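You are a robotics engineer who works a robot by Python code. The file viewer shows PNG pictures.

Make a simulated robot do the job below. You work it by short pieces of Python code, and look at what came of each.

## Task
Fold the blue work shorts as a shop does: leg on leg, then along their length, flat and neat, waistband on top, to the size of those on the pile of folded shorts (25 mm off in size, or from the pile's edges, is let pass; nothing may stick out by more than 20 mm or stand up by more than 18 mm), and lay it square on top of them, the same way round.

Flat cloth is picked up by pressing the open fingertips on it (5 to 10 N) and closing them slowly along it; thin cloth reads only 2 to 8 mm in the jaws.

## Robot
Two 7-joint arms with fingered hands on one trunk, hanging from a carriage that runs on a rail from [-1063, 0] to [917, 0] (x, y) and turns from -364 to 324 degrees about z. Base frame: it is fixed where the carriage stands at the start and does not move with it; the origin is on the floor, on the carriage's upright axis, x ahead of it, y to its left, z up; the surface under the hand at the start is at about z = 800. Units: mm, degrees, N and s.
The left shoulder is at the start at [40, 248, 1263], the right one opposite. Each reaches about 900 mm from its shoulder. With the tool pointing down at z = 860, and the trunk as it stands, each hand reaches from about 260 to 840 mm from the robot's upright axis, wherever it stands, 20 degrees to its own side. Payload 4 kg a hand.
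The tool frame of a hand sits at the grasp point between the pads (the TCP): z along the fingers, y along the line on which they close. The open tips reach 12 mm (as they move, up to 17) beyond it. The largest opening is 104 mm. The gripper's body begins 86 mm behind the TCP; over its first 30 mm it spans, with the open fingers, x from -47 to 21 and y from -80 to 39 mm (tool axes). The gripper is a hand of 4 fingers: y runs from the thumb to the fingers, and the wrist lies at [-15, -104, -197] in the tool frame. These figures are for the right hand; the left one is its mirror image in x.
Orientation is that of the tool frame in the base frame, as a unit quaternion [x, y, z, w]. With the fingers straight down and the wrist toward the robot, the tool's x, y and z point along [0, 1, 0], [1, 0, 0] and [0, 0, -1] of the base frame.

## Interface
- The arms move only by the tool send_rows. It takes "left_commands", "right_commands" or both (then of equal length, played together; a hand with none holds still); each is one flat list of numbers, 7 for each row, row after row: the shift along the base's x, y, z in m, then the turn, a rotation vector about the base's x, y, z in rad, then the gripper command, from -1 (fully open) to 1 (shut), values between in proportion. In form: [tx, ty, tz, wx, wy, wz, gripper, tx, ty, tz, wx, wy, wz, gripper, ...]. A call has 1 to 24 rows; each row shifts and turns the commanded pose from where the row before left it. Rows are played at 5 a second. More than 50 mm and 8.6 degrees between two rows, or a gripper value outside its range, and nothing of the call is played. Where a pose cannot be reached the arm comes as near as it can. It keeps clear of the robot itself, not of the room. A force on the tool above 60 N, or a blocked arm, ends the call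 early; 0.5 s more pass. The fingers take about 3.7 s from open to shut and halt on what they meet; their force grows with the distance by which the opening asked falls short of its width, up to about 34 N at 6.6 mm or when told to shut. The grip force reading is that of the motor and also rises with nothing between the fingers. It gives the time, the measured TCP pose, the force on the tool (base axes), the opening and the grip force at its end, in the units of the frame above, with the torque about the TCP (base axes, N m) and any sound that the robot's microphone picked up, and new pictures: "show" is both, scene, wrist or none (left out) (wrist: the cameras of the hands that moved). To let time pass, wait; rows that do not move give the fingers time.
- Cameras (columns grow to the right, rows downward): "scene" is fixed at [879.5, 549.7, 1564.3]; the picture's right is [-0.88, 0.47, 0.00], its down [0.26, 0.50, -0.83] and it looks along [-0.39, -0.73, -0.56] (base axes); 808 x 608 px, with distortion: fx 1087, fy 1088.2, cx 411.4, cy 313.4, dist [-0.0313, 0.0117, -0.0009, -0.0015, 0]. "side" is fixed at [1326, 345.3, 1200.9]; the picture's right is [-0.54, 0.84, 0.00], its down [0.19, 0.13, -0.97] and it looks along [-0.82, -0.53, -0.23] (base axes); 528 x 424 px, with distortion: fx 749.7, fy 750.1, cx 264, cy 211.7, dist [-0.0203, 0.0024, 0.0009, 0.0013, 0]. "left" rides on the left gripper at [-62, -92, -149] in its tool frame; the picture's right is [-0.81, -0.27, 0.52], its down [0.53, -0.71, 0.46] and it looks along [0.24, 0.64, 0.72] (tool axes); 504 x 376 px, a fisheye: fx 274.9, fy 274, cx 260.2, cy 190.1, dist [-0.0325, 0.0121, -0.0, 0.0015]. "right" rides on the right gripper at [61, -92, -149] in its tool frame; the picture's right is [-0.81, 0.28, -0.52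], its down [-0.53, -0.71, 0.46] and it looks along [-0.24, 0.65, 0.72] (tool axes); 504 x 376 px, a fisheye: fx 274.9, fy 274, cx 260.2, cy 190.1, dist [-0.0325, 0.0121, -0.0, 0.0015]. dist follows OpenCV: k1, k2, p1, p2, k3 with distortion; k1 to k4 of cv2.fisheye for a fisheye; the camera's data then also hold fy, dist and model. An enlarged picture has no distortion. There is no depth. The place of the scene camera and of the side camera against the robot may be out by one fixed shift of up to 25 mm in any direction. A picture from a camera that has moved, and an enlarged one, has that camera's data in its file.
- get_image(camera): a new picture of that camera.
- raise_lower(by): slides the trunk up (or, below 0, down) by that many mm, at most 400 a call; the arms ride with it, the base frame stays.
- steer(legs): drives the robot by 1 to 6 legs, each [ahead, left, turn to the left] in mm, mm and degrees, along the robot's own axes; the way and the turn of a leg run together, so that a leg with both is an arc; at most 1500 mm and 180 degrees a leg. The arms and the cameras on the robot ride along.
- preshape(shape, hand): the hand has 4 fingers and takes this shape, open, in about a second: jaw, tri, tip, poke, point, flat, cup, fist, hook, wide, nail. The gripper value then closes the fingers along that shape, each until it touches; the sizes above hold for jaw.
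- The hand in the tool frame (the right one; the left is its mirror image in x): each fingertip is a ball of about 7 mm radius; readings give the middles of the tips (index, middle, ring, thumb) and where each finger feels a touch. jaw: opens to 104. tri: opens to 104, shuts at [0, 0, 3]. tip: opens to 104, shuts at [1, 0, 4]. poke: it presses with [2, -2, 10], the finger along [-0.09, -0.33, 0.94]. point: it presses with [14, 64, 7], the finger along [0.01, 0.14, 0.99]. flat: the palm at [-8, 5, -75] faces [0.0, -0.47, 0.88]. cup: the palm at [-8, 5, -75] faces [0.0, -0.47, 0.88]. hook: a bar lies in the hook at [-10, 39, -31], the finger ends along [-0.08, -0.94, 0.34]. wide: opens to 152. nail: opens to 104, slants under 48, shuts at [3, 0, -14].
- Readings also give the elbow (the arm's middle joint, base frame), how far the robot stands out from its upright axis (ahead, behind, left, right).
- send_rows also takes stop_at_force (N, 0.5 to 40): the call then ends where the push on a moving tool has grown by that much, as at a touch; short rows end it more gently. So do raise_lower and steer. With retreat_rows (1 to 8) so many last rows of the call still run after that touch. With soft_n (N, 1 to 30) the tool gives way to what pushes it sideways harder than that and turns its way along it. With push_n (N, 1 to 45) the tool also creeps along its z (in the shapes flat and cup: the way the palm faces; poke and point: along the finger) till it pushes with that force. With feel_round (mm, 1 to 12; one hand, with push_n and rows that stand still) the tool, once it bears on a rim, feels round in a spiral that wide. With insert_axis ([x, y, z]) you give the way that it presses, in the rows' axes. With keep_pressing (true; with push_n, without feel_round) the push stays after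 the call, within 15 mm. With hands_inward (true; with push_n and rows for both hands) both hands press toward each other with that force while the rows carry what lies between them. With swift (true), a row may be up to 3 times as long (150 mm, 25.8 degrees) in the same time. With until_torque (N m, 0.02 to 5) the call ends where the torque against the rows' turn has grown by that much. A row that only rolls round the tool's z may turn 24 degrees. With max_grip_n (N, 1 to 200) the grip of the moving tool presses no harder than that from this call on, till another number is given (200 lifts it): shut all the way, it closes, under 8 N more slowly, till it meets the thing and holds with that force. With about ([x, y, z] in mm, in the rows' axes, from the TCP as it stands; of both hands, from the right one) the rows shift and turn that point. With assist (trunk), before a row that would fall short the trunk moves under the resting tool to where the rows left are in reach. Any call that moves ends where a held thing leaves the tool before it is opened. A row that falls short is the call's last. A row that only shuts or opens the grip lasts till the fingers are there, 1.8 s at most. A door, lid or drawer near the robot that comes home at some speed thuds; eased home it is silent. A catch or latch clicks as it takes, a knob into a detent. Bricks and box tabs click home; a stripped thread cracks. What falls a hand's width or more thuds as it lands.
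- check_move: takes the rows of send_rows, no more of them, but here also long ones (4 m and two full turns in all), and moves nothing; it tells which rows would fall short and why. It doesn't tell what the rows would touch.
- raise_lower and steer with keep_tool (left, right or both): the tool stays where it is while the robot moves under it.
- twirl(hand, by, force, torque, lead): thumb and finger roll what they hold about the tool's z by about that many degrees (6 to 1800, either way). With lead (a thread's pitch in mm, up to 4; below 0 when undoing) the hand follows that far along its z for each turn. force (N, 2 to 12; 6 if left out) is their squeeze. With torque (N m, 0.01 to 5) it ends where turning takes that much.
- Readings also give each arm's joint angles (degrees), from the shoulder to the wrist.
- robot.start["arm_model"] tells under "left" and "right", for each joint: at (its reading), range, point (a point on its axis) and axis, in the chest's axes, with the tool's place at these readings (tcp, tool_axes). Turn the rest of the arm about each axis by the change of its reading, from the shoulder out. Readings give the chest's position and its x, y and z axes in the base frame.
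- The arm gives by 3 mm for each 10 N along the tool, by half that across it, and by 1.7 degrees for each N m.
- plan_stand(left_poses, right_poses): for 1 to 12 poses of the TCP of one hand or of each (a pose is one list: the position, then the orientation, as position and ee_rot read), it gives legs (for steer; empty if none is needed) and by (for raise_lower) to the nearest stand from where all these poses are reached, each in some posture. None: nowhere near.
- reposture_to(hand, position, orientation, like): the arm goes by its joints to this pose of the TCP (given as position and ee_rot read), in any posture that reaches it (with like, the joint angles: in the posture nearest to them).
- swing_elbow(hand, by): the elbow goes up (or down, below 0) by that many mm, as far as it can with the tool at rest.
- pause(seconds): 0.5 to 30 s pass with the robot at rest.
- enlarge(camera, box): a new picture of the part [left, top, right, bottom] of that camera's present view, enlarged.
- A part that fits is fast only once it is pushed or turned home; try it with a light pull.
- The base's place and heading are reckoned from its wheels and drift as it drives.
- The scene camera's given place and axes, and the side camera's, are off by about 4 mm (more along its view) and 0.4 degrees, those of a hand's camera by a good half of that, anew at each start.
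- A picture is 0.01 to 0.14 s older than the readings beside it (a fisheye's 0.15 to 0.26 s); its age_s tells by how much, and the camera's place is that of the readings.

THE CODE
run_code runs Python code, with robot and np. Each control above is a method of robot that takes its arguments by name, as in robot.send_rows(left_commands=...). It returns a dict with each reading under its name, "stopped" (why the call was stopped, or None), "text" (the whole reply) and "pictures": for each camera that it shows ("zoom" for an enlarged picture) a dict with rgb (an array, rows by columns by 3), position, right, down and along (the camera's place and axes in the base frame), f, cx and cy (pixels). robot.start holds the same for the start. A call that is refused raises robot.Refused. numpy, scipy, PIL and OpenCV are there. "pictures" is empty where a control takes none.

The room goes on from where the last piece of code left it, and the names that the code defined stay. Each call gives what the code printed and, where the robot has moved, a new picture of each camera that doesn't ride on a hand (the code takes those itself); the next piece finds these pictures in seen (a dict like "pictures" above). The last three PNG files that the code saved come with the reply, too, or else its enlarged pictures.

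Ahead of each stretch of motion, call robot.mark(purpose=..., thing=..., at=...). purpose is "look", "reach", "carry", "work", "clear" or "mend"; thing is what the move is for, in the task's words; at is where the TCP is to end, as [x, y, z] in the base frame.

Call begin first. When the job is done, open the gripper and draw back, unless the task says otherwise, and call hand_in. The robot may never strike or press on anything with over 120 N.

Request:
begin()

```text
The code runs in /workdir/runs/start0.
t: 0.0
left_position: [459.6, 4.1, 1049.2]
left_ee_rot: [0.705, 0.709, 0.0, -0.001]
left_force: [0.0, 0.0, 0.0]
left_torque: [0.0, 0.0, 0.0]
left_opening: 103.7
left_finger_force: 0.1
left_shape: jaw
left_fingertips: [[-6.1, 57.7, 3.0], [11.2, 59.5, 5.3], [28.5, 60.0, 0.1], [0.0, -59.5, 1.6]]
left_joint angles: [23.9, -8.2, -36.4, 120.2, -15.8, -113.7, 28.5]
left_elbow: [192.0, 184.1, 982.1]
right_position: [397.5, -332.7, 1082.9]
right_ee_rot: [0.706, 0.708, -0.001, -0.002]
right_force: [0.0, 0.0, 0.0]
right_torque: [0.0, 0.0, 0.0]
right_opening: 103.7
right_finger_force: 0.0
right_shape: jaw
right_fingertips: [[5.7, 57.8, 3.8], [-11.4, 59.5, 3.7], [-28.7, 59.1, -1.2], [-0.2, -58.9, 2.0]]
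right_joint angles: [-3.2, 53.7, 18.6, 143.0, 52.9, -96.5, 32.2]
right_elbow: [58.8, -516.0, 1078.0]
trunk travel left (down, up): [-385.0, 378.0]
robot x, y, heading: [0.1, -2.7, -0.0]
stands out: [540.0, 90.0, 310.0, 600.0]
chest position: [0.1, -0.1, 1263.2]
chest axes: [[1.0, 0.0, 0.0], [0.0, 1.0, 0.0], [0.0, 0.0, 1.0]]
at 0 s; pictures: scene, side
```

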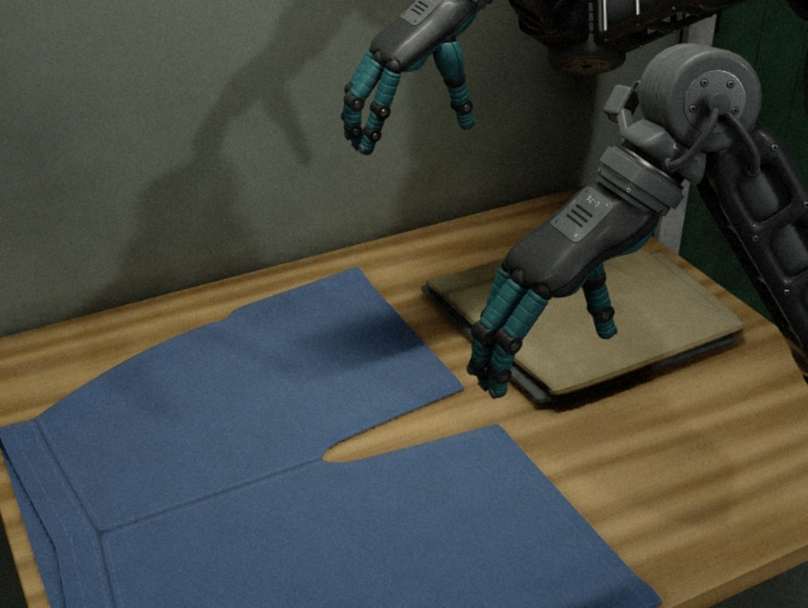

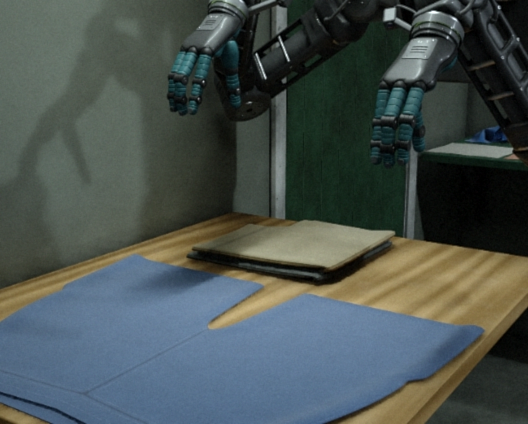

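```python
import numpy as np, cv2, json
from PIL import Image
s=robot.start
print(s.keys())
for k,v in s.items():
    if k not in('pictures','text'): print(k,v)
for c,p in s['pictures'].items():
    print(c,{k:v for k,v in p.items() if k!='rgb'})
pics={}
for c in ['left','right']:
    r=robot.get_image(camera=c)
    p=r['pictures'][c]; pics[c]=p
    print(c,{k:v for k,v in p.items() if k!='rgb'})
    Image.fromarray(p['rgb']).resize((1008,752),Image.LANCZOS).save(f'{c}0.png')
```

```text
dict_keys(['stopped', 'text', 't', 'left_position', 'left_ee_rot', 'left_force', 'left_torque', 'left_opening', 'left_finger_force', 'left_shape', 'left_fingertips', 'left_joint angles', 'left_elbow', 'right_position', 'right_ee_rot', 'right_force', 'right_torque', 'right_opening', 'right_finger_force', 'right_shape', 'right_fingertips', 'right_joint angles', 'right_elbow', 'trunk travel left (down, up)', 'robot x, y, heading', 'stands out', 'chest position', 'chest axes', 'pictures', 'arm_model'])
stopped None
t 0.0
left_position [459.6, 4.1, 1049.2]
left_ee_rot [0.705, 0.709, 0.0, -0.001]
left_force [0.0, 0.0, 0.0]
left_torque [0.0, 0.0, 0.0]
left_opening 103.7
left_finger_force 0.1
left_shape jaw
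left_fingertips [[-6.1, 57.7, 3.0], [11.2, 59.5, 5.3], [28.5, 60.0, 0.1], [0.0, -59.5, 1.6]]
left_joint angles [23.9, -8.2, -36.4, 120.2, -15.8, -113.7, 28.5]
left_elbow [192.0, 184.1, 982.1]
right_position [397.5, -332.7, 1082.9]
right_ee_rot [0.706, 0.708, -0.001, -0.002]
right_force [0.0, 0.0, 0.0]
right_torque [0.0, 0.0, 0.0]
right_opening 103.7
right_finger_force 0.0
right_shape jaw
right_fingertips [[5.7, 57.8, 3.8], [-11.4, 59.5, 3.7], [-28.7, 59.1, -1.2], [-0.2, -58.9, 2.0]]
right_joint angles [-3.2, 53.7, 18.6, 143.0, 52.9, -96.5, 32.2]
right_elbow [58.8, -516.0, 1078.0]
trunk travel left (down, up) [-385.0, 378.0]
robot x, y, heading [0.1, -2.7, -0.0]
stands out [540.0, 90.0, 310.0, 600.0]
chest position [0.1, -0.1, 1263.2]
chest axes [[1.0, 0.0, 0.0], [0.0, 1.0, 0.0], [0.0, 0.0, 1.0]]
arm_model {'left': {'at': [23.9, -8.18, -36.39, 120.21, -15.8, -113.71, 28.48], 'range': [[-66.0, 170.0], [-23.0, 147.0], [-147.0, 147.0], [2.0, 144.0], [-164.0, 164.0], [-115.0, 115.0], [-172.0, 172.0]], 'point': [[40.0, 176.5, 0.0], [40.0, 248.3, 0.0], [79.0, 234.4, -88.1], [191.7, 184.1, -281.2], [258.7, 122.2, -208.6], [355.5, 18.0, -16.5], [388.5, 18.2, -60.4]], 'axis': [[0.0, -1.0, 0.0], [0.9143, 0.0, 0.4051], [-0.401, 0.1422, 0.905], [-0.5888, -0.7968, -0.1357], [-0.4047, 0.4359, -0.8039], [-0.376, -0.8806, -0.2882], [-0.6005, -0.0053, 0.7996]], 'slides': [False, False, False, False, False, False, False], 'tcp': [459.7, 4.0, -213.9], 'tool_axes': [[-0.006, 1.0, 0.0021], [1.0, 0.006, -0.0016], [-0.0016, 0.0021, -1.0]]}, 'right': {'at': [-3.23, 53.7, 18.6, 143.04, 52.92, -96.49, 32.17], 'range': [[-66.0, 170.0], [-23.0, 147.0], [-147.0, 147.0], [2.0, 144.0], [-164.0, 164.0], [-115.0, 115.0], [-172.0, 172.0]], 'point': [[40.0, -176.5, 0.0], [40.0, -248.3, 0.0], [36.7, -326.7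, -57.5], [58.7, -515.6, -185.5], [149.7, -475.5, -124.6], [294.1, -348.7, 17.5], [327.0, -348.4, -26.5]], 'axis': [[0.0, -1.0, 0.0], [-0.9984, 0.0, 0.0564], [-0.0334, -0.806, -0.591], [-0.2755, -0.561, 0.7806], [0.6042, 0.5305, 0.5945], [0.4304, -0.8452, 0.3168], [0.5979, 0.0041, -0.8015]], 'slides': [False, False, False, False, False, False, False], 'tcp': [397.5, -332.8, -180.2], 'tool_axes': [[-0.0043, 1.0, 0.0019], [1.0, 0.0043, -0.0048], [-0.0048, 0.0018, -1.0]]}}
scene {'position': array([ 879.5,  549.7, 1564.3]), 'right': array([-0.8836,  0.4681,  0.    ]), 'down': array([ 0.2623,  0.4951, -0.8283]), 'along': array([-0.3878, -0.732 , -0.5602]), 'f': 1087.0, 'cx': 411.4, 'cy': 313.4, 'fy': 1088.2, 'dist': array([-0.0313,  0.0117, -0.0009, -0.0015,  0.    ]), 'model': 'radial', 'age_s': 0.102}
right {'position': array([ 306.4, -272.5, 1232.2]), 'right': array([ 0.2821, -0.8102,  0.5138]), 'down': array([-0.7133, -0.5352, -0.4524]), 'along': array([ 0.6416, -0.2388, -0.7289]), 'f': 274.9, 'cx': 260.2, 'cy': 190.1, 'fy': 274.0, 'dist': array([-0.0325,  0.0121, -0.    ,  0.0015]), 'model': 'fisheye', 'age_s': 0.239}
left {'position': array([ 368.7,  -59.1, 1198.6]), 'right': array([-0.2709, -0.811 , -0.5184]), 'down': array([-0.7181,  0.529 , -0.4522]), 'along': array([ 0.641 ,  0.2497, -0.7258]), 'f': 274.9, 'cx': 260.2, 'cy': 190.1, 'fy': 274.0, 'dist': array([-0.0325,  0.0121, -0.    ,  0.0015]), 'model': 'fisheye', 'age_s': 0.205}
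side {'position': array([1326. ,  345.3, 1200.9]), 'right': array([-0.5444,  0.8388,  0.    ]), 'down': array([ 0.1946,  0.1263, -0.9727]), 'along': array([-0.8159, -0.5296, -0.232 ]), 'f': 749.7, 'cx': 264.0, 'cy': 211.7, 'fy': 750.1, 'dist': array([-0.0203,  0.0024,  0.0009,  0.0013,  0.    ]), 'model': 'radial', 'age_s': 0.108}
left {'position': array([ 368.7,  -59.1, 1198.6]), 'right': array([-0.2709, -0.811 , -0.5184]), 'down': array([-0.7181,  0.529 , -0.4522]), 'along': array([ 0.641 ,  0.2497, -0.7258]), 'f': 274.9, 'cx': 260.2, 'cy': 190.1, 'fy': 274.0, 'dist': array([-0.0325,  0.0121, -0.    ,  0.0015]), 'model': 'fisheye', 'age_s': 0.205}
right {'position': array([ 306.4, -272.5, 1232.2]), 'right': array([ 0.2821, -0.8102,  0.5138]), 'down': array([-0.7133, -0.5352, -0.4524]), 'along': array([ 0.6416, -0.2388, -0.7289]), 'f': 274.9, 'cx': 260.2, 'cy': 190.1, 'fy': 274.0, 'dist': array([-0.0325,  0.0121, -0.    ,  0.0015]), 'model': 'fisheye', 'age_s': 0.239}
at 0 s; pictures: left0.png, right0.png
```

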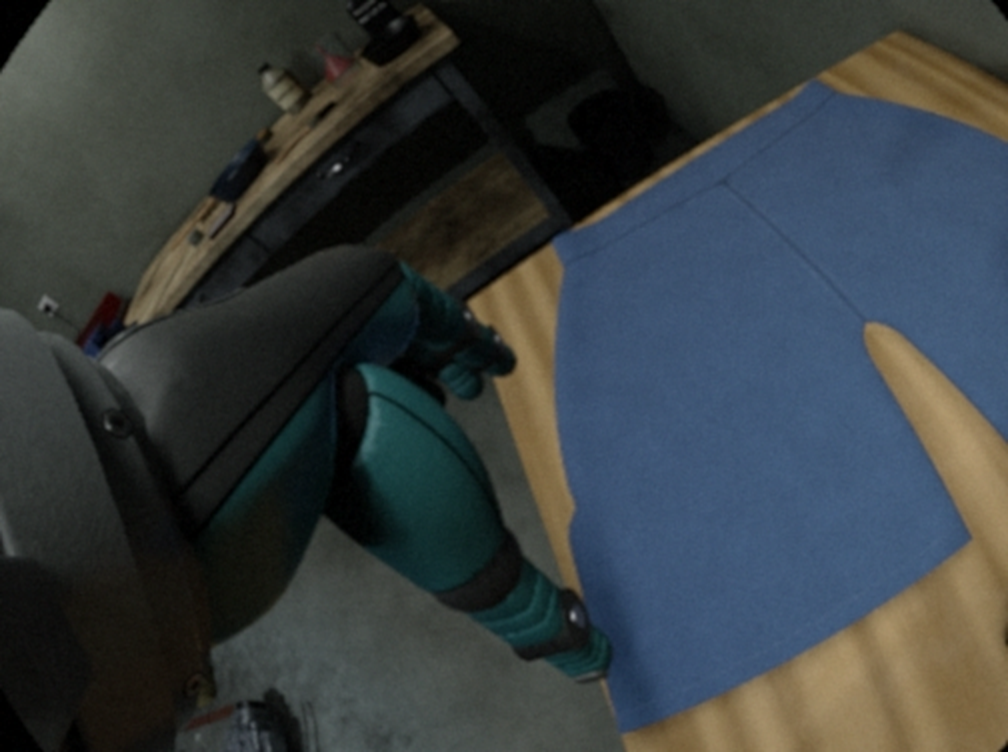

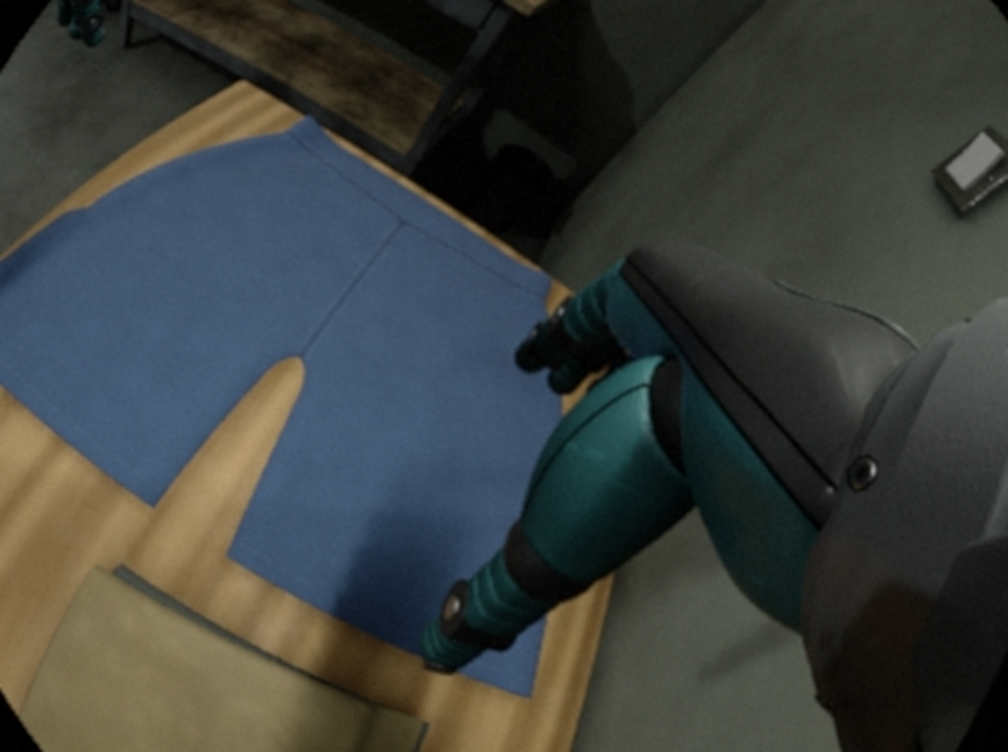

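```python
from PIL import ImageDraw
def proj(p,P):
    P=np.asarray(P,float); d=P-p['position']
    x=d@p['right']; y=d@p['down']; z=d@p['along']
    fx=p['f']; fy=p.get('fy',fx); dist=p.get('dist',None); m=p.get('model',None)
    if m=='fisheye':
        r=np.hypot(x,y); th=np.arctan2(r,z); k=dist
        td=th*(1+k[0]*th**2+k[1]*th**4+k[2]*th**6+k[3]*th**8)
        sc=td/np.maximum(r,1e-9); a=x*sc;b=y*sc
    else:
        zz=np.where(z>1,z,np.nan)
        a=x/zz;b=y/zz
        if dist is not None and len(dist)==5:
            k1,k2,p1,p2,k3=dist; r2=a*a+b*b; f=1+k1*r2+k2*r2**2+k3*r2**3
            a,b=a*f+2*p1*a*b+p2*(r2+2*a*a), b*f+p1*(r2+2*b*b)+2*p2*a*b
    return np.stack([a*fx+p['cx'],b*fy+p['cy']],-1)
def ray(p,uv):
    uv=np.array(uv,float).reshape(-1,1,2)
    K=np.array([[p['f'],0,p['cx']],[0,p.get('fy',p['f']),p['cy']],[0,0,1.]])
    m=p.get('model',None); dist=p.get('dist',None)
    if m=='fisheye': n=cv2.fisheye.undistortPoints(uv,K,np.array(dist,float))
    else: n=cv2.undistortPoints(uv,K,None if dist is None else np.array(dist,float))
    n=n.reshape(-1,2)
    d=n[:,:1]*p['right']+n[:,1:]*p['down']+p['along']
    return d/np.linalg.norm(d,axis=1,keepdims=True)
def onz(p,uv,z=800):
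    d=ray(p,uv); t=(z-p['position'][2])/d[:,2]
    return p['position']+d*t[:,None]
def tri(obs):
    A=np.zeros((3,3));b=np.zeros(3)
    for p,uv in obs:
        d=ray(p,uv)[0];M=np.eye(3)-np.outer(d,d);A+=M;b+=M@p['position']
    X=np.linalg.solve(A,b)
    res=[np.linalg.norm(np.cross(X-p['position'],ray(p,uv)[0])) for p,uv in obs]
    return X,np.round(res,1)
def top(p,z=800,xr=(50,1000),yr=(-650,300),s=1.0,grid=50,name=None,gain=1.3):
    xs=np.arange(xr[1],xr[0],-1/s); ys=np.arange(yr[1],yr[0],-1/s)
    X,Y=np.meshgrid(xs,ys,indexing='ij')
    uv=proj(p,np.stack([X,Y,np.full_like(X,z)],-1))
    uv=np.nan_to_num(uv,nan=-10).astype(np.float32)
    im=cv2.remap(p['rgb'],uv[...,0],uv[...,1],cv2.INTER_CUBIC)
    im=np.clip(im.astype(float)*gain,0,255).astype(np.uint8)
    I=Image.fromarray(im).convert('RGBA')
    if grid:
        O=Image.new('RGBA',I.size,(0,0,0,0));D=ImageDraw.Draw(O)
        for x in range(int(np.ceil(xr[0]/grid)*grid),xr[1],grid):
            v=(xr[1]-x)*s;D.line([(0,v),(I.size[0],v)],fill=(255,255,255,90 if x%100==0 else 45));D.text((2,v),str(x),fill=(255,255,0,255))
        for y in range(int(np.ceil(yr[0]/grid)*grid),yr[1],grid):
            u=(yr[1]-y)*s;D.line([(u,0),(u,I.size[1])],fill=(255,255,255,90 if y%100==0 else 45));D.text((u+2,2),str(y),fill=(255,255,0,255))
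        I=Image.alpha_composite(I,O)
    I=I.convert('RGB')
    if name:I.save(name)
    return I
pics['scene']=s['pictures']['scene'];pics['side']=s['pictures']['side']
P0=dict(pics)
top(P0['scene'],name='t_scene.png');top(P0['left'],name='t_left.png');top(P0['right'],name='t_right.png')
```

```text
at 0 s; pictures: t_scene.png, t_left.png, t_right.png
```

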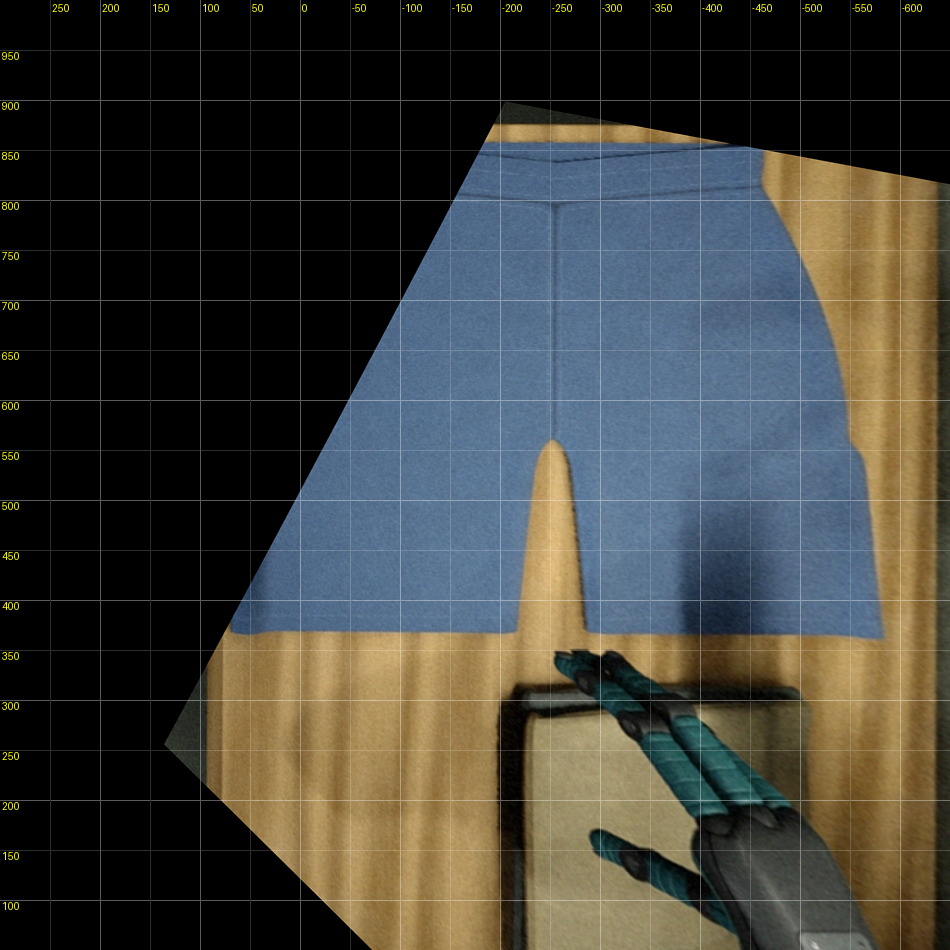

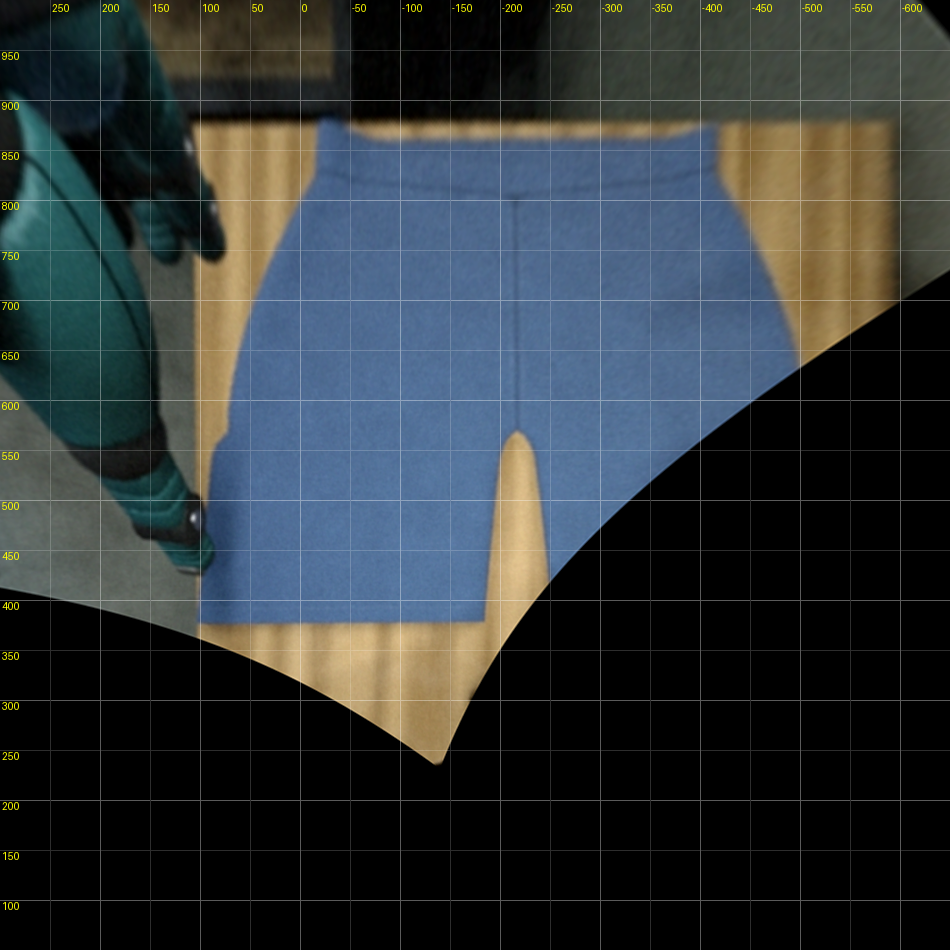

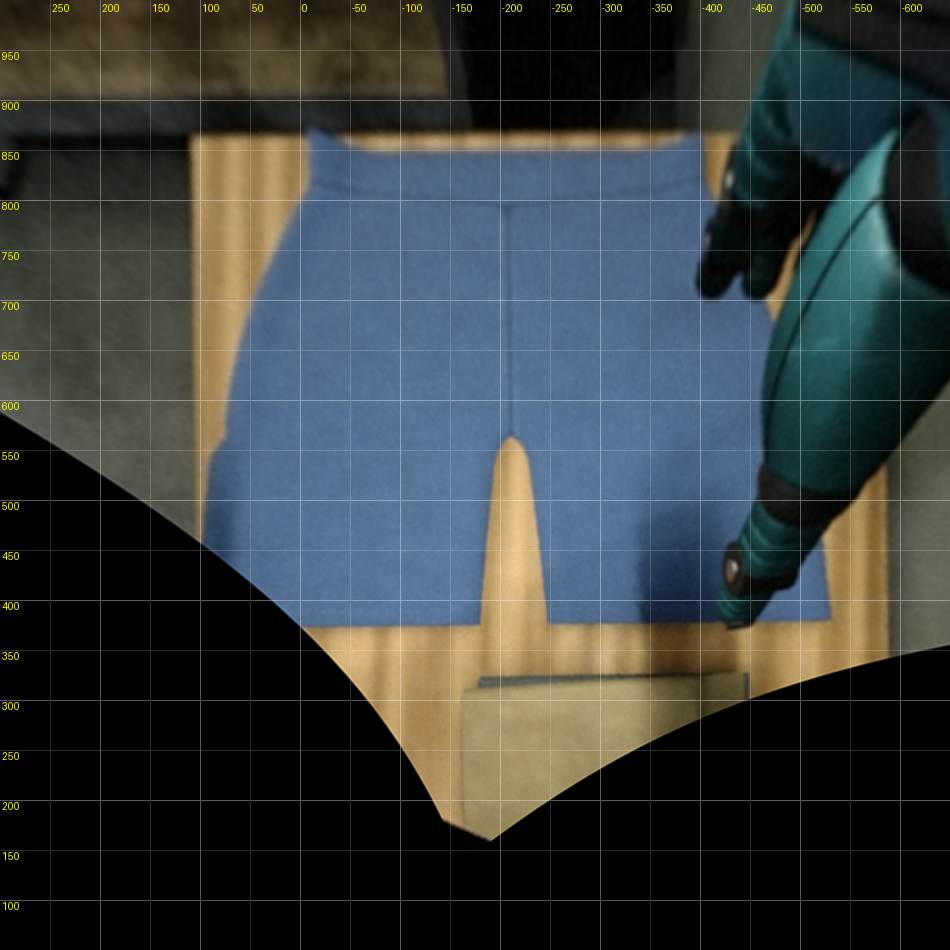

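```python
Z={}
Z['sc_pile']=robot.enlarge(camera='scene',box=[400,200,780,440])['pictures']['zoom']
Z['sd_pile']=robot.enlarge(camera='side',box=[170,190,410,310])['pictures']['zoom']
Z['r_pile']=robot.enlarge(camera='right',box=[0,240,240,376])['pictures']['zoom']
for k,p in Z.items():
    print(k,p['rgb'].shape,{a:b for a,b in p.items() if a!='rgb'})
    im=(255*(p['rgb']/255.)**0.7).astype(np.uint8)
    Image.fromarray(im).save(k+'.png')
```

```text
sc_pile (609, 808, 3) {'position': array([ 879.5,  549.7, 1564.3]), 'right': array([-0.8836,  0.4681,  0.    ]), 'down': array([ 0.2623,  0.4951, -0.8283]), 'along': array([-0.3878, -0.732 , -0.5602]), 'f': 2298.9, 'cx': 23.9, 'cy': 290.2, 'age_s': 0.102}
sd_pile (425, 528, 3) {'position': array([1326. ,  345.3, 1200.9]), 'right': array([-0.5444,  0.8388,  0.    ]), 'down': array([ 0.1946,  0.1263, -0.9727]), 'along': array([-0.8159, -0.5296, -0.232 ]), 'f': 1648.6, 'cx': 206.9, 'cy': 128.2, 'age_s': 0.108}
r_pile (504, 504, 3) {'position': array([ 306.4, -272.5, 1232.2]), 'right': array([ 0.2821, -0.8102,  0.5138]), 'down': array([-0.7133, -0.5352, -0.4524]), 'along': array([ 0.6416, -0.2388, -0.7289]), 'f': 243.5, 'cx': 521.9, 'cy': -18.3, 'age_s': 0.239}
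at 0 s; pictures: sc_pile.png, sd_pile.png, r_pile.png
```

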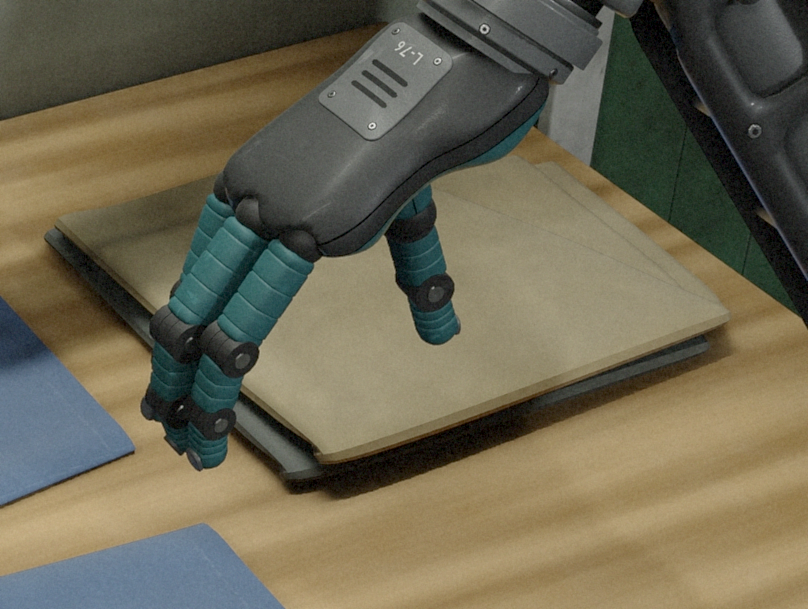

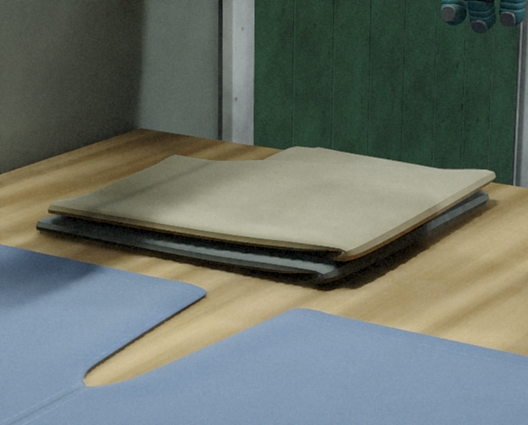

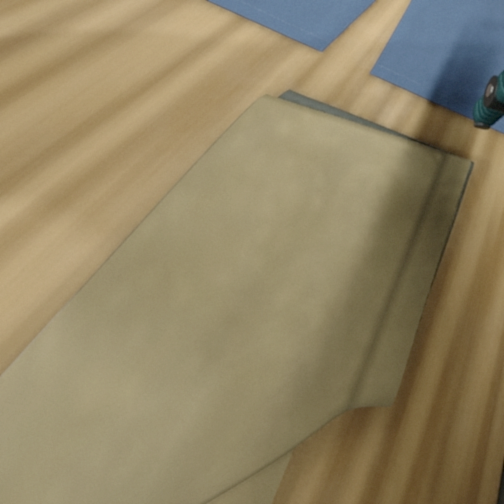

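```python
top(Z['r_pile'],z=825,xr=(-50,450),yr=(-600,-50),s=1.6,name='a.png')
top(Z['sc_pile'],z=825,xr=(-50,450),yr=(-600,-50),s=1.6,name='b.png',gain=1.6)
top(Z['sd_pile'],z=825,xr=(-50,450),yr=(-600,-50),s=1.6,name='c.png',gain=1.6)
```

```text
at 0 s; pictures: a.png, b.png, c.png
```

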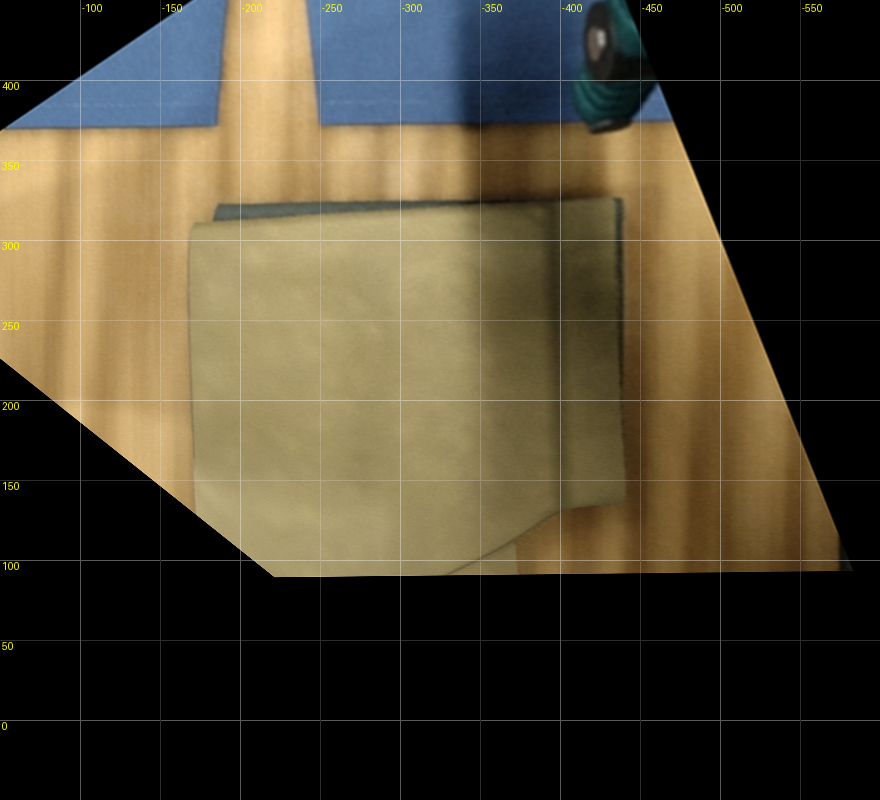

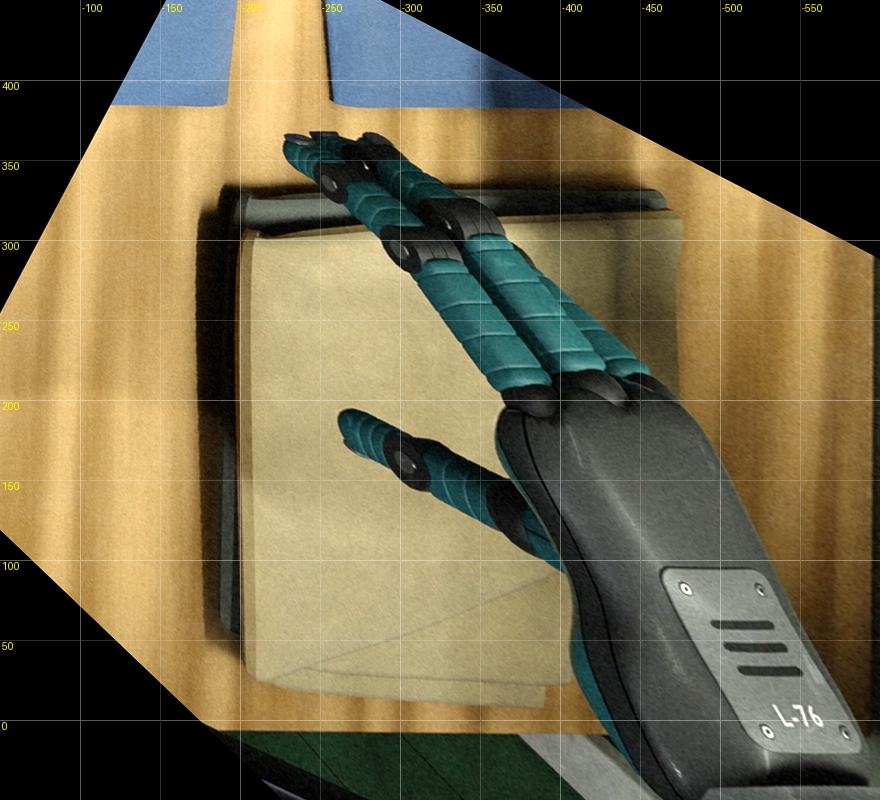

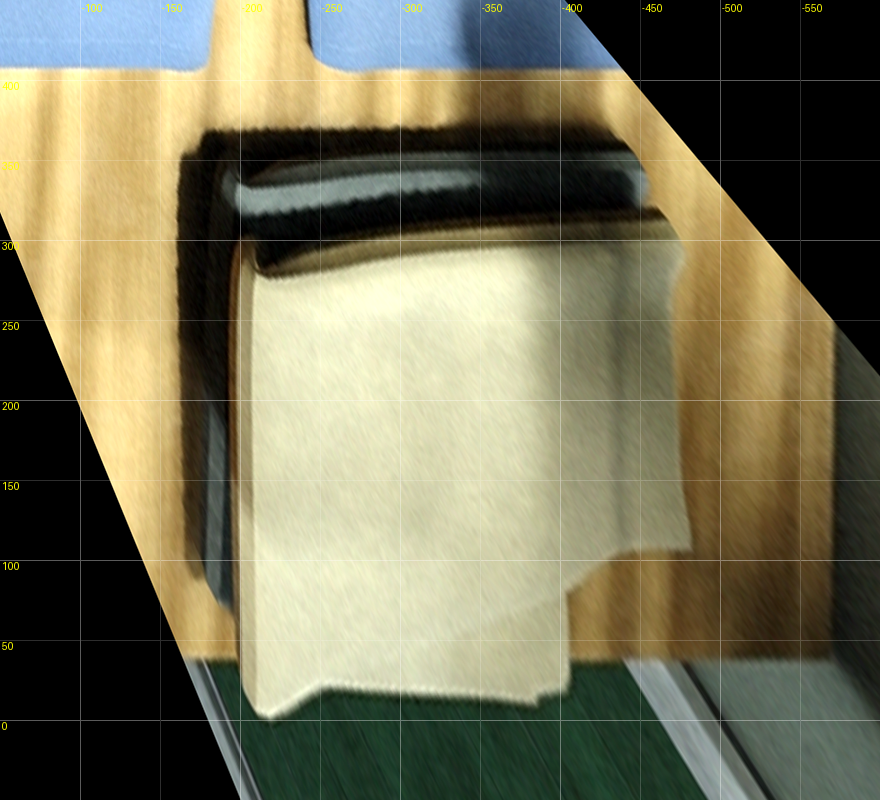

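```python
def sv(p,name,g=0.75):
    im=(255*(p['rgb']/255.)**g).astype(np.uint8)
    I=Image.fromarray(im)
    if I.size[0]<800: I=I.resize((int(I.size[0]*1.7),int(I.size[1]*1.7)),Image.LANCZOS)
    I.save(name)
Z['sd_l']=robot.enlarge(camera='side',box=[330,290,510,424])['pictures']['zoom']
Z['sd_w']=robot.enlarge(camera='side',box=[0,240,230,424])['pictures']['zoom']
Z['sc_w']=robot.enlarge(camera='scene',box=[0,390,290,608])['pictures']['zoom']
for k in ['sd_l','sd_w','sc_w']: sv(Z[k],k+'.png')
```

```text
at 0 s; pictures: sd_l.png, sd_w.png, sc_w.png
```

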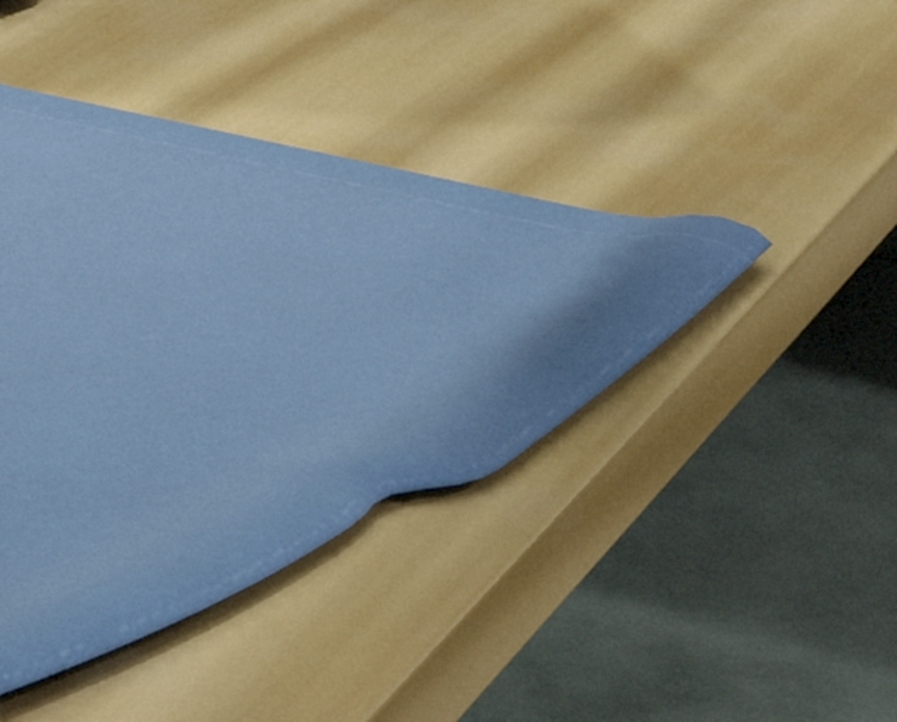

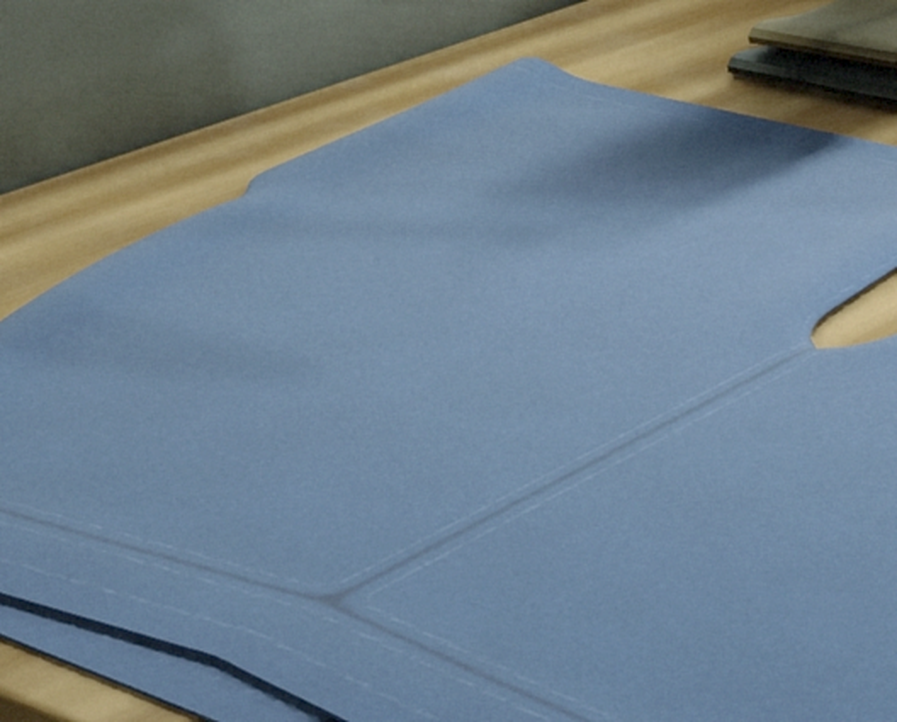

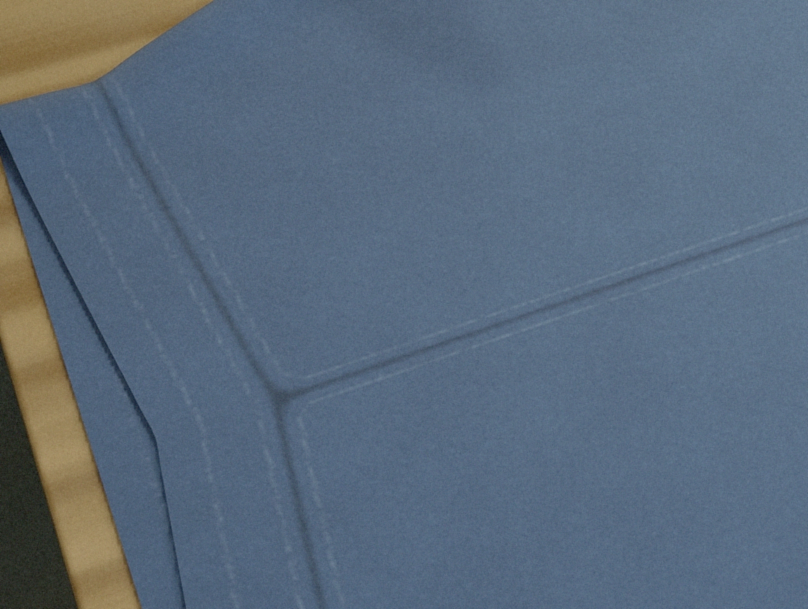

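```python
Z['l_a']=robot.enlarge(camera='left',box=[260,10,504,200])['pictures']['zoom']
Z['l_b']=robot.enlarge(camera='left',box=[260,150,504,376])['pictures']['zoom']
Z['r_a']=robot.enlarge(camera='right',box=[60,30,300,220])['pictures']['zoom']
Z['r_b']=robot.enlarge(camera='right',box=[60,160,320,376])['pictures']['zoom']
for k in ['l_a','l_b','r_a','r_b']: print(k,Z[k]['rgb'].shape,Z[k]['f'])
def pair(a,b,name):
    W=a.size[0]+b.size[0];H=max(a.size[1],b.size[1]);I=Image.new('RGB',(W,H));I.paste(a,(0,0));I.paste(b,(a.size[0],0));I.save(name)
top(Z['l_a'],z=805,xr=(500,920),yr=(-620,130),s=1.5,name='a.png',gain=1.5)
top(Z['l_b'],z=805,xr=(250,670),yr=(-620,130),s=1.5,name='b.png',gain=1.5)
top(Z['r_b'],z=805,xr=(250,670),yr=(-620,130),s=1.5,name='c.png',gain=1.5)
```

```text
l_a (504, 504, 3) 229.5
l_b (504, 504, 3) 213.9
r_a (504, 504, 3) 399.6
r_b (504, 504, 3) 348.7
at 0 s; pictures: a.png, b.png, c.png
```

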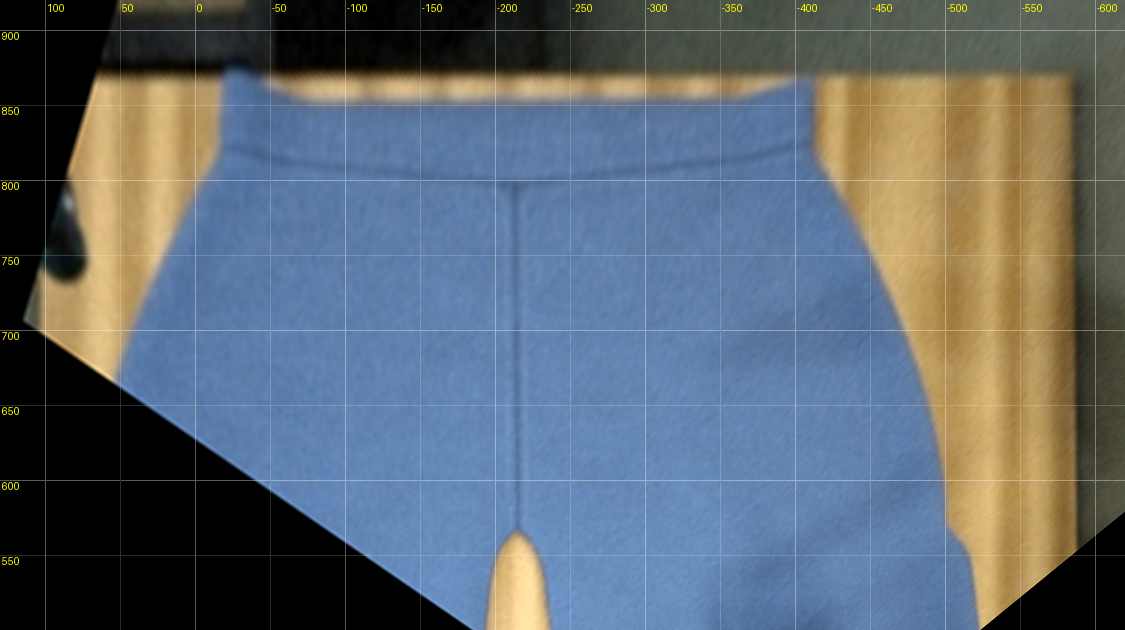

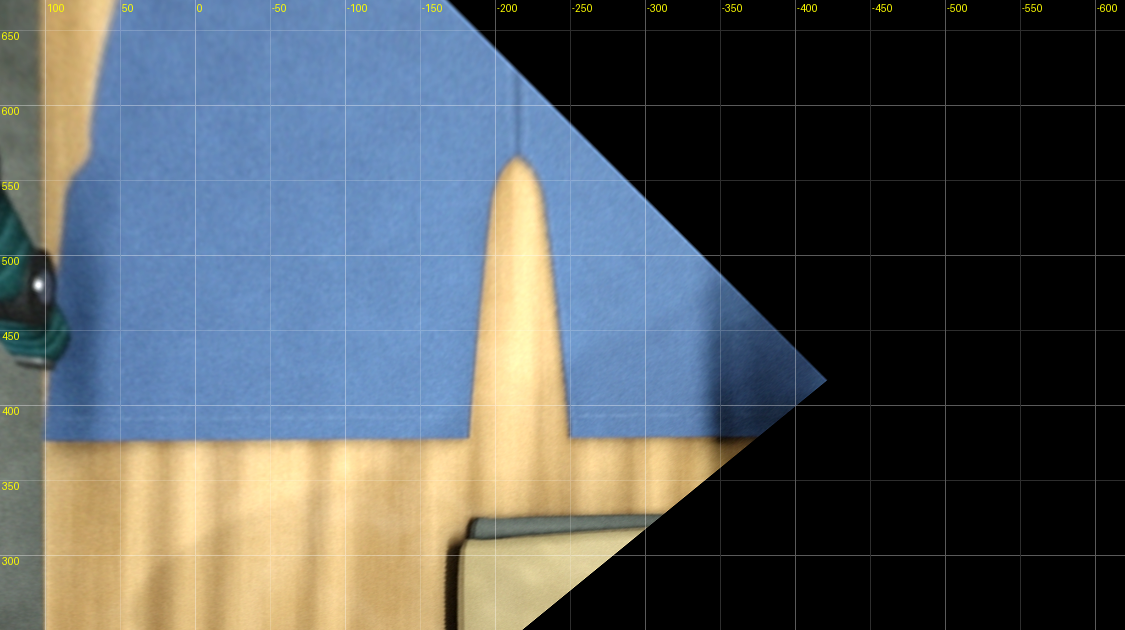

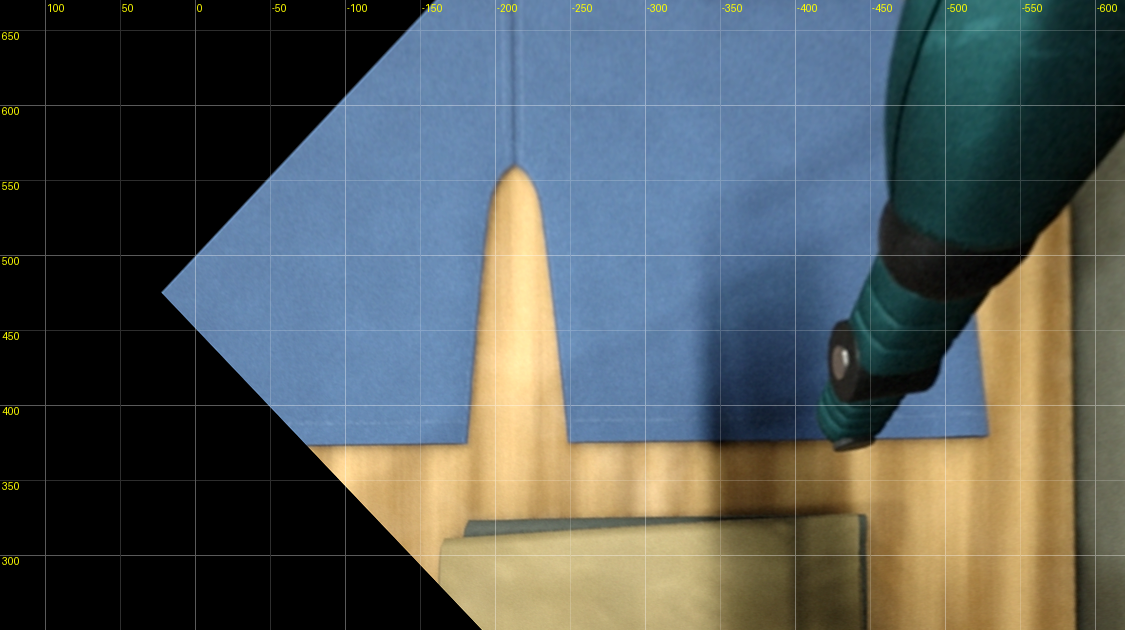

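```python
from scipy.optimize import least_squares
from scipy.spatial.transform import Rotation as Rot
def uvfrom(p,x,y,z): return proj(p,[x,y,z])
obs={ # name: list of (camname,pic,uv)
'crotch':[('scene',P0['scene'],(322,459)),('side',Z['sd_pile'],(85,383)),('left',Z['l_b'],uvfrom(Z['l_b'],566,-215,805)),('right',Z['r_b'],uvfrom(Z['r_b'],560,-213,805))],
'Rin':[('scene',Z['sc_pile'],(134,452)),('side',Z['sd_pile'],(207,293)),('left',Z['l_b'],uvfrom(Z['l_b'],378.5,-249.5,805)),('right',Z['r_b'],uvfrom(Z['r_b'],375,-248.5,805))],
'Lin':[('scene',Z['sc_pile'],(206,523)),('side',Z['sd_pile'],(303,308)),('left',Z['l_b'],uvfrom(Z['l_b'],378,-182.5,805)),('right',Z['r_b'],uvfrom(Z['r_b'],374.5,-181,805))],
'junc':[('scene',Z['sc_w'],(281,397)),('side',Z['sd_w'],(335/1.7,601/1.7)),('left',Z['l_a'],uvfrom(Z['l_a'],798,-213,805)),('right',P0['right'],(401/2,222/2))],
'Rout':[('scene',P0['scene'],(359,266)),('right',Z['r_b'],uvfrom(Z['r_b'],379.5,-529,805))],
'Lout':[('scene',P0['scene'],(661,602)),('side',Z['sd_l'],(772/1.7,243/1.7)),('left',Z['l_b'],uvfrom(Z['l_b'],376,100,805))],
'Rwb':[('scene',Z['sc_w'],(100,79)),('left',Z['l_a'],uvfrom(Z['l_a'],822,-413,805))],
'k_wc':[('scene',Z['sc_pile'],(56,219)),('side',Z['sd_pile'],(49,206)),('right',Z['r_pile'],uvfrom(Z['r_pile'],325,-436,825))],
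'k_fc':[('scene',Z['sc_pile'],(320,452)),('side',Z['sd_pile'],(340,252)),('right',Z['r_pile'],uvfrom(Z['r_pile'],310,-173,825)),('left',Z['l_b'],uvfrom(Z['l_b'],310,-181,805))],
'k_ws':[('side',Z['sd_pile'],(174,155)),('right',Z['r_pile'],uvfrom(Z['r_pile'],135.5,-441,825))],
'k_fs':[('scene',Z['sc_pile'],(729,311)),('side',Z['sd_pile'],(494,173))],
'k_ho':[('scene',Z['sc_pile'],(549,161)),('side',Z['sd_pile'],(318,147))],
}
cams=['scene','side','left','right']
def adj(p,dp,dr):
    q=dict(p);R=Rot.from_rotvec(dr).as_matrix()
    q['position']=p['position']+dp
    for k in('right','down','along'):q[k]=R@p[k]
    return q
names=list(obs)
X0=np.array([tri([(p,uv) for c,p,uv in obs[n]])[0] for n in names])
def unpack(v):
    sh=v[:3];C=v[3:27].reshape(4,6);X=v[27:].reshape(-1,3);return sh,C,X
def res(v):
    sh,C,X=unpack(v);r=[]
    for n,x in zip(names,X):
        for c,p,uv in obs[n]:
            i=cams.index(c);q=adj(p,C[i,:3]+(sh if i<2 else 0),C[i,3:])
            d=ray(q,uv)[0];r+=list(np.cross(x-q['position'],d)/1.5)
        if n in('crotch','Rin','Lin','junc'):r.append((x[2]-804)/3)
    r+=list(sh/15)
    for i in range(4):
        r+=list(C[i,:3]/(4 if i<2 else 3.5))+list(C[i,3:]/np.radians(.4 if i<2 else .35))
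    return np.array(r)
o=least_squares(res,np.r_[np.zeros(27),X0.ravel()],loss='soft_l1')
sh,C,X=unpack(o.x)
np.set_printoptions(precision=1,suppress=True)
print(sh);print(C[:,:3]);print(np.degrees(C[:,3:]).round(2).tolist())
CAL={c:(C[i,:3]+(sh if i<2 else 0),C[i,3:]) for i,c in enumerate(cams)}
for n,x in zip(names,X):
    print(n,x,tri([(adj(p,*CAL[c]),uv) for c,p,uv in obs[n]])[1])
def cal(p,c): return adj(p,*CAL[c])
sc=cal(P0['scene'],'scene');sd=cal(P0['side'],'side')
# wall: shadows / features
top(sc,z=800,xr=(-50,950),yr=(-700,200),name='a.png')
top(sd,z=800,xr=(-50,950),yr=(-700,200),name='b.png')
```

```text
[ -8.1  18.5 -13.6]
[[ 0.4  1.6  0.3]
 [-1.  -0.6 -1.1]
 [ 0.4  0.1 -1.7]
 [-0.  -0.8  0.8]]
[[0.1, 0.05, 0.39], [-0.12, 0.21, 0.14], [0.04, 0.07, -0.07], [0.12, -0.35, -0.51]]
crotch [ 565.3 -214.8  804.1] [0.8 1.4 0.4 0.2]
Rin [ 378.5 -248.9  802.7] [0.8 0.4 0.5 0.2]
Lin [ 377.2 -179.7  804.7] [0.6 6.4 3.1 3.1]
junc [ 793.5 -211.7  805.4] [1.  0.5 0.7 1.5]
Rout [ 377.9 -524.1  813.2] [1. 1.]
Lout [376.4  99.2 806.5] [0.7 0.4 0.4]
Rwb [ 813.3 -406.9  809.9] [0.4 0.4]
k_wc [ 325.6 -435.   826.4] [0.2 0.9 0.8]
k_fc [ 313.8 -174.2  829.5] [0.6 2.3 0.7 1.8]
k_ws [ 138.5 -439.1  827.9] [1.3 1.3]
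k_fs [  41.6 -176.6  828.3] [0.7 0.7]
k_ho [  20.9 -360.   822. ] [0.3 0.3]
at 0 s; pictures: a.png, b.png
```

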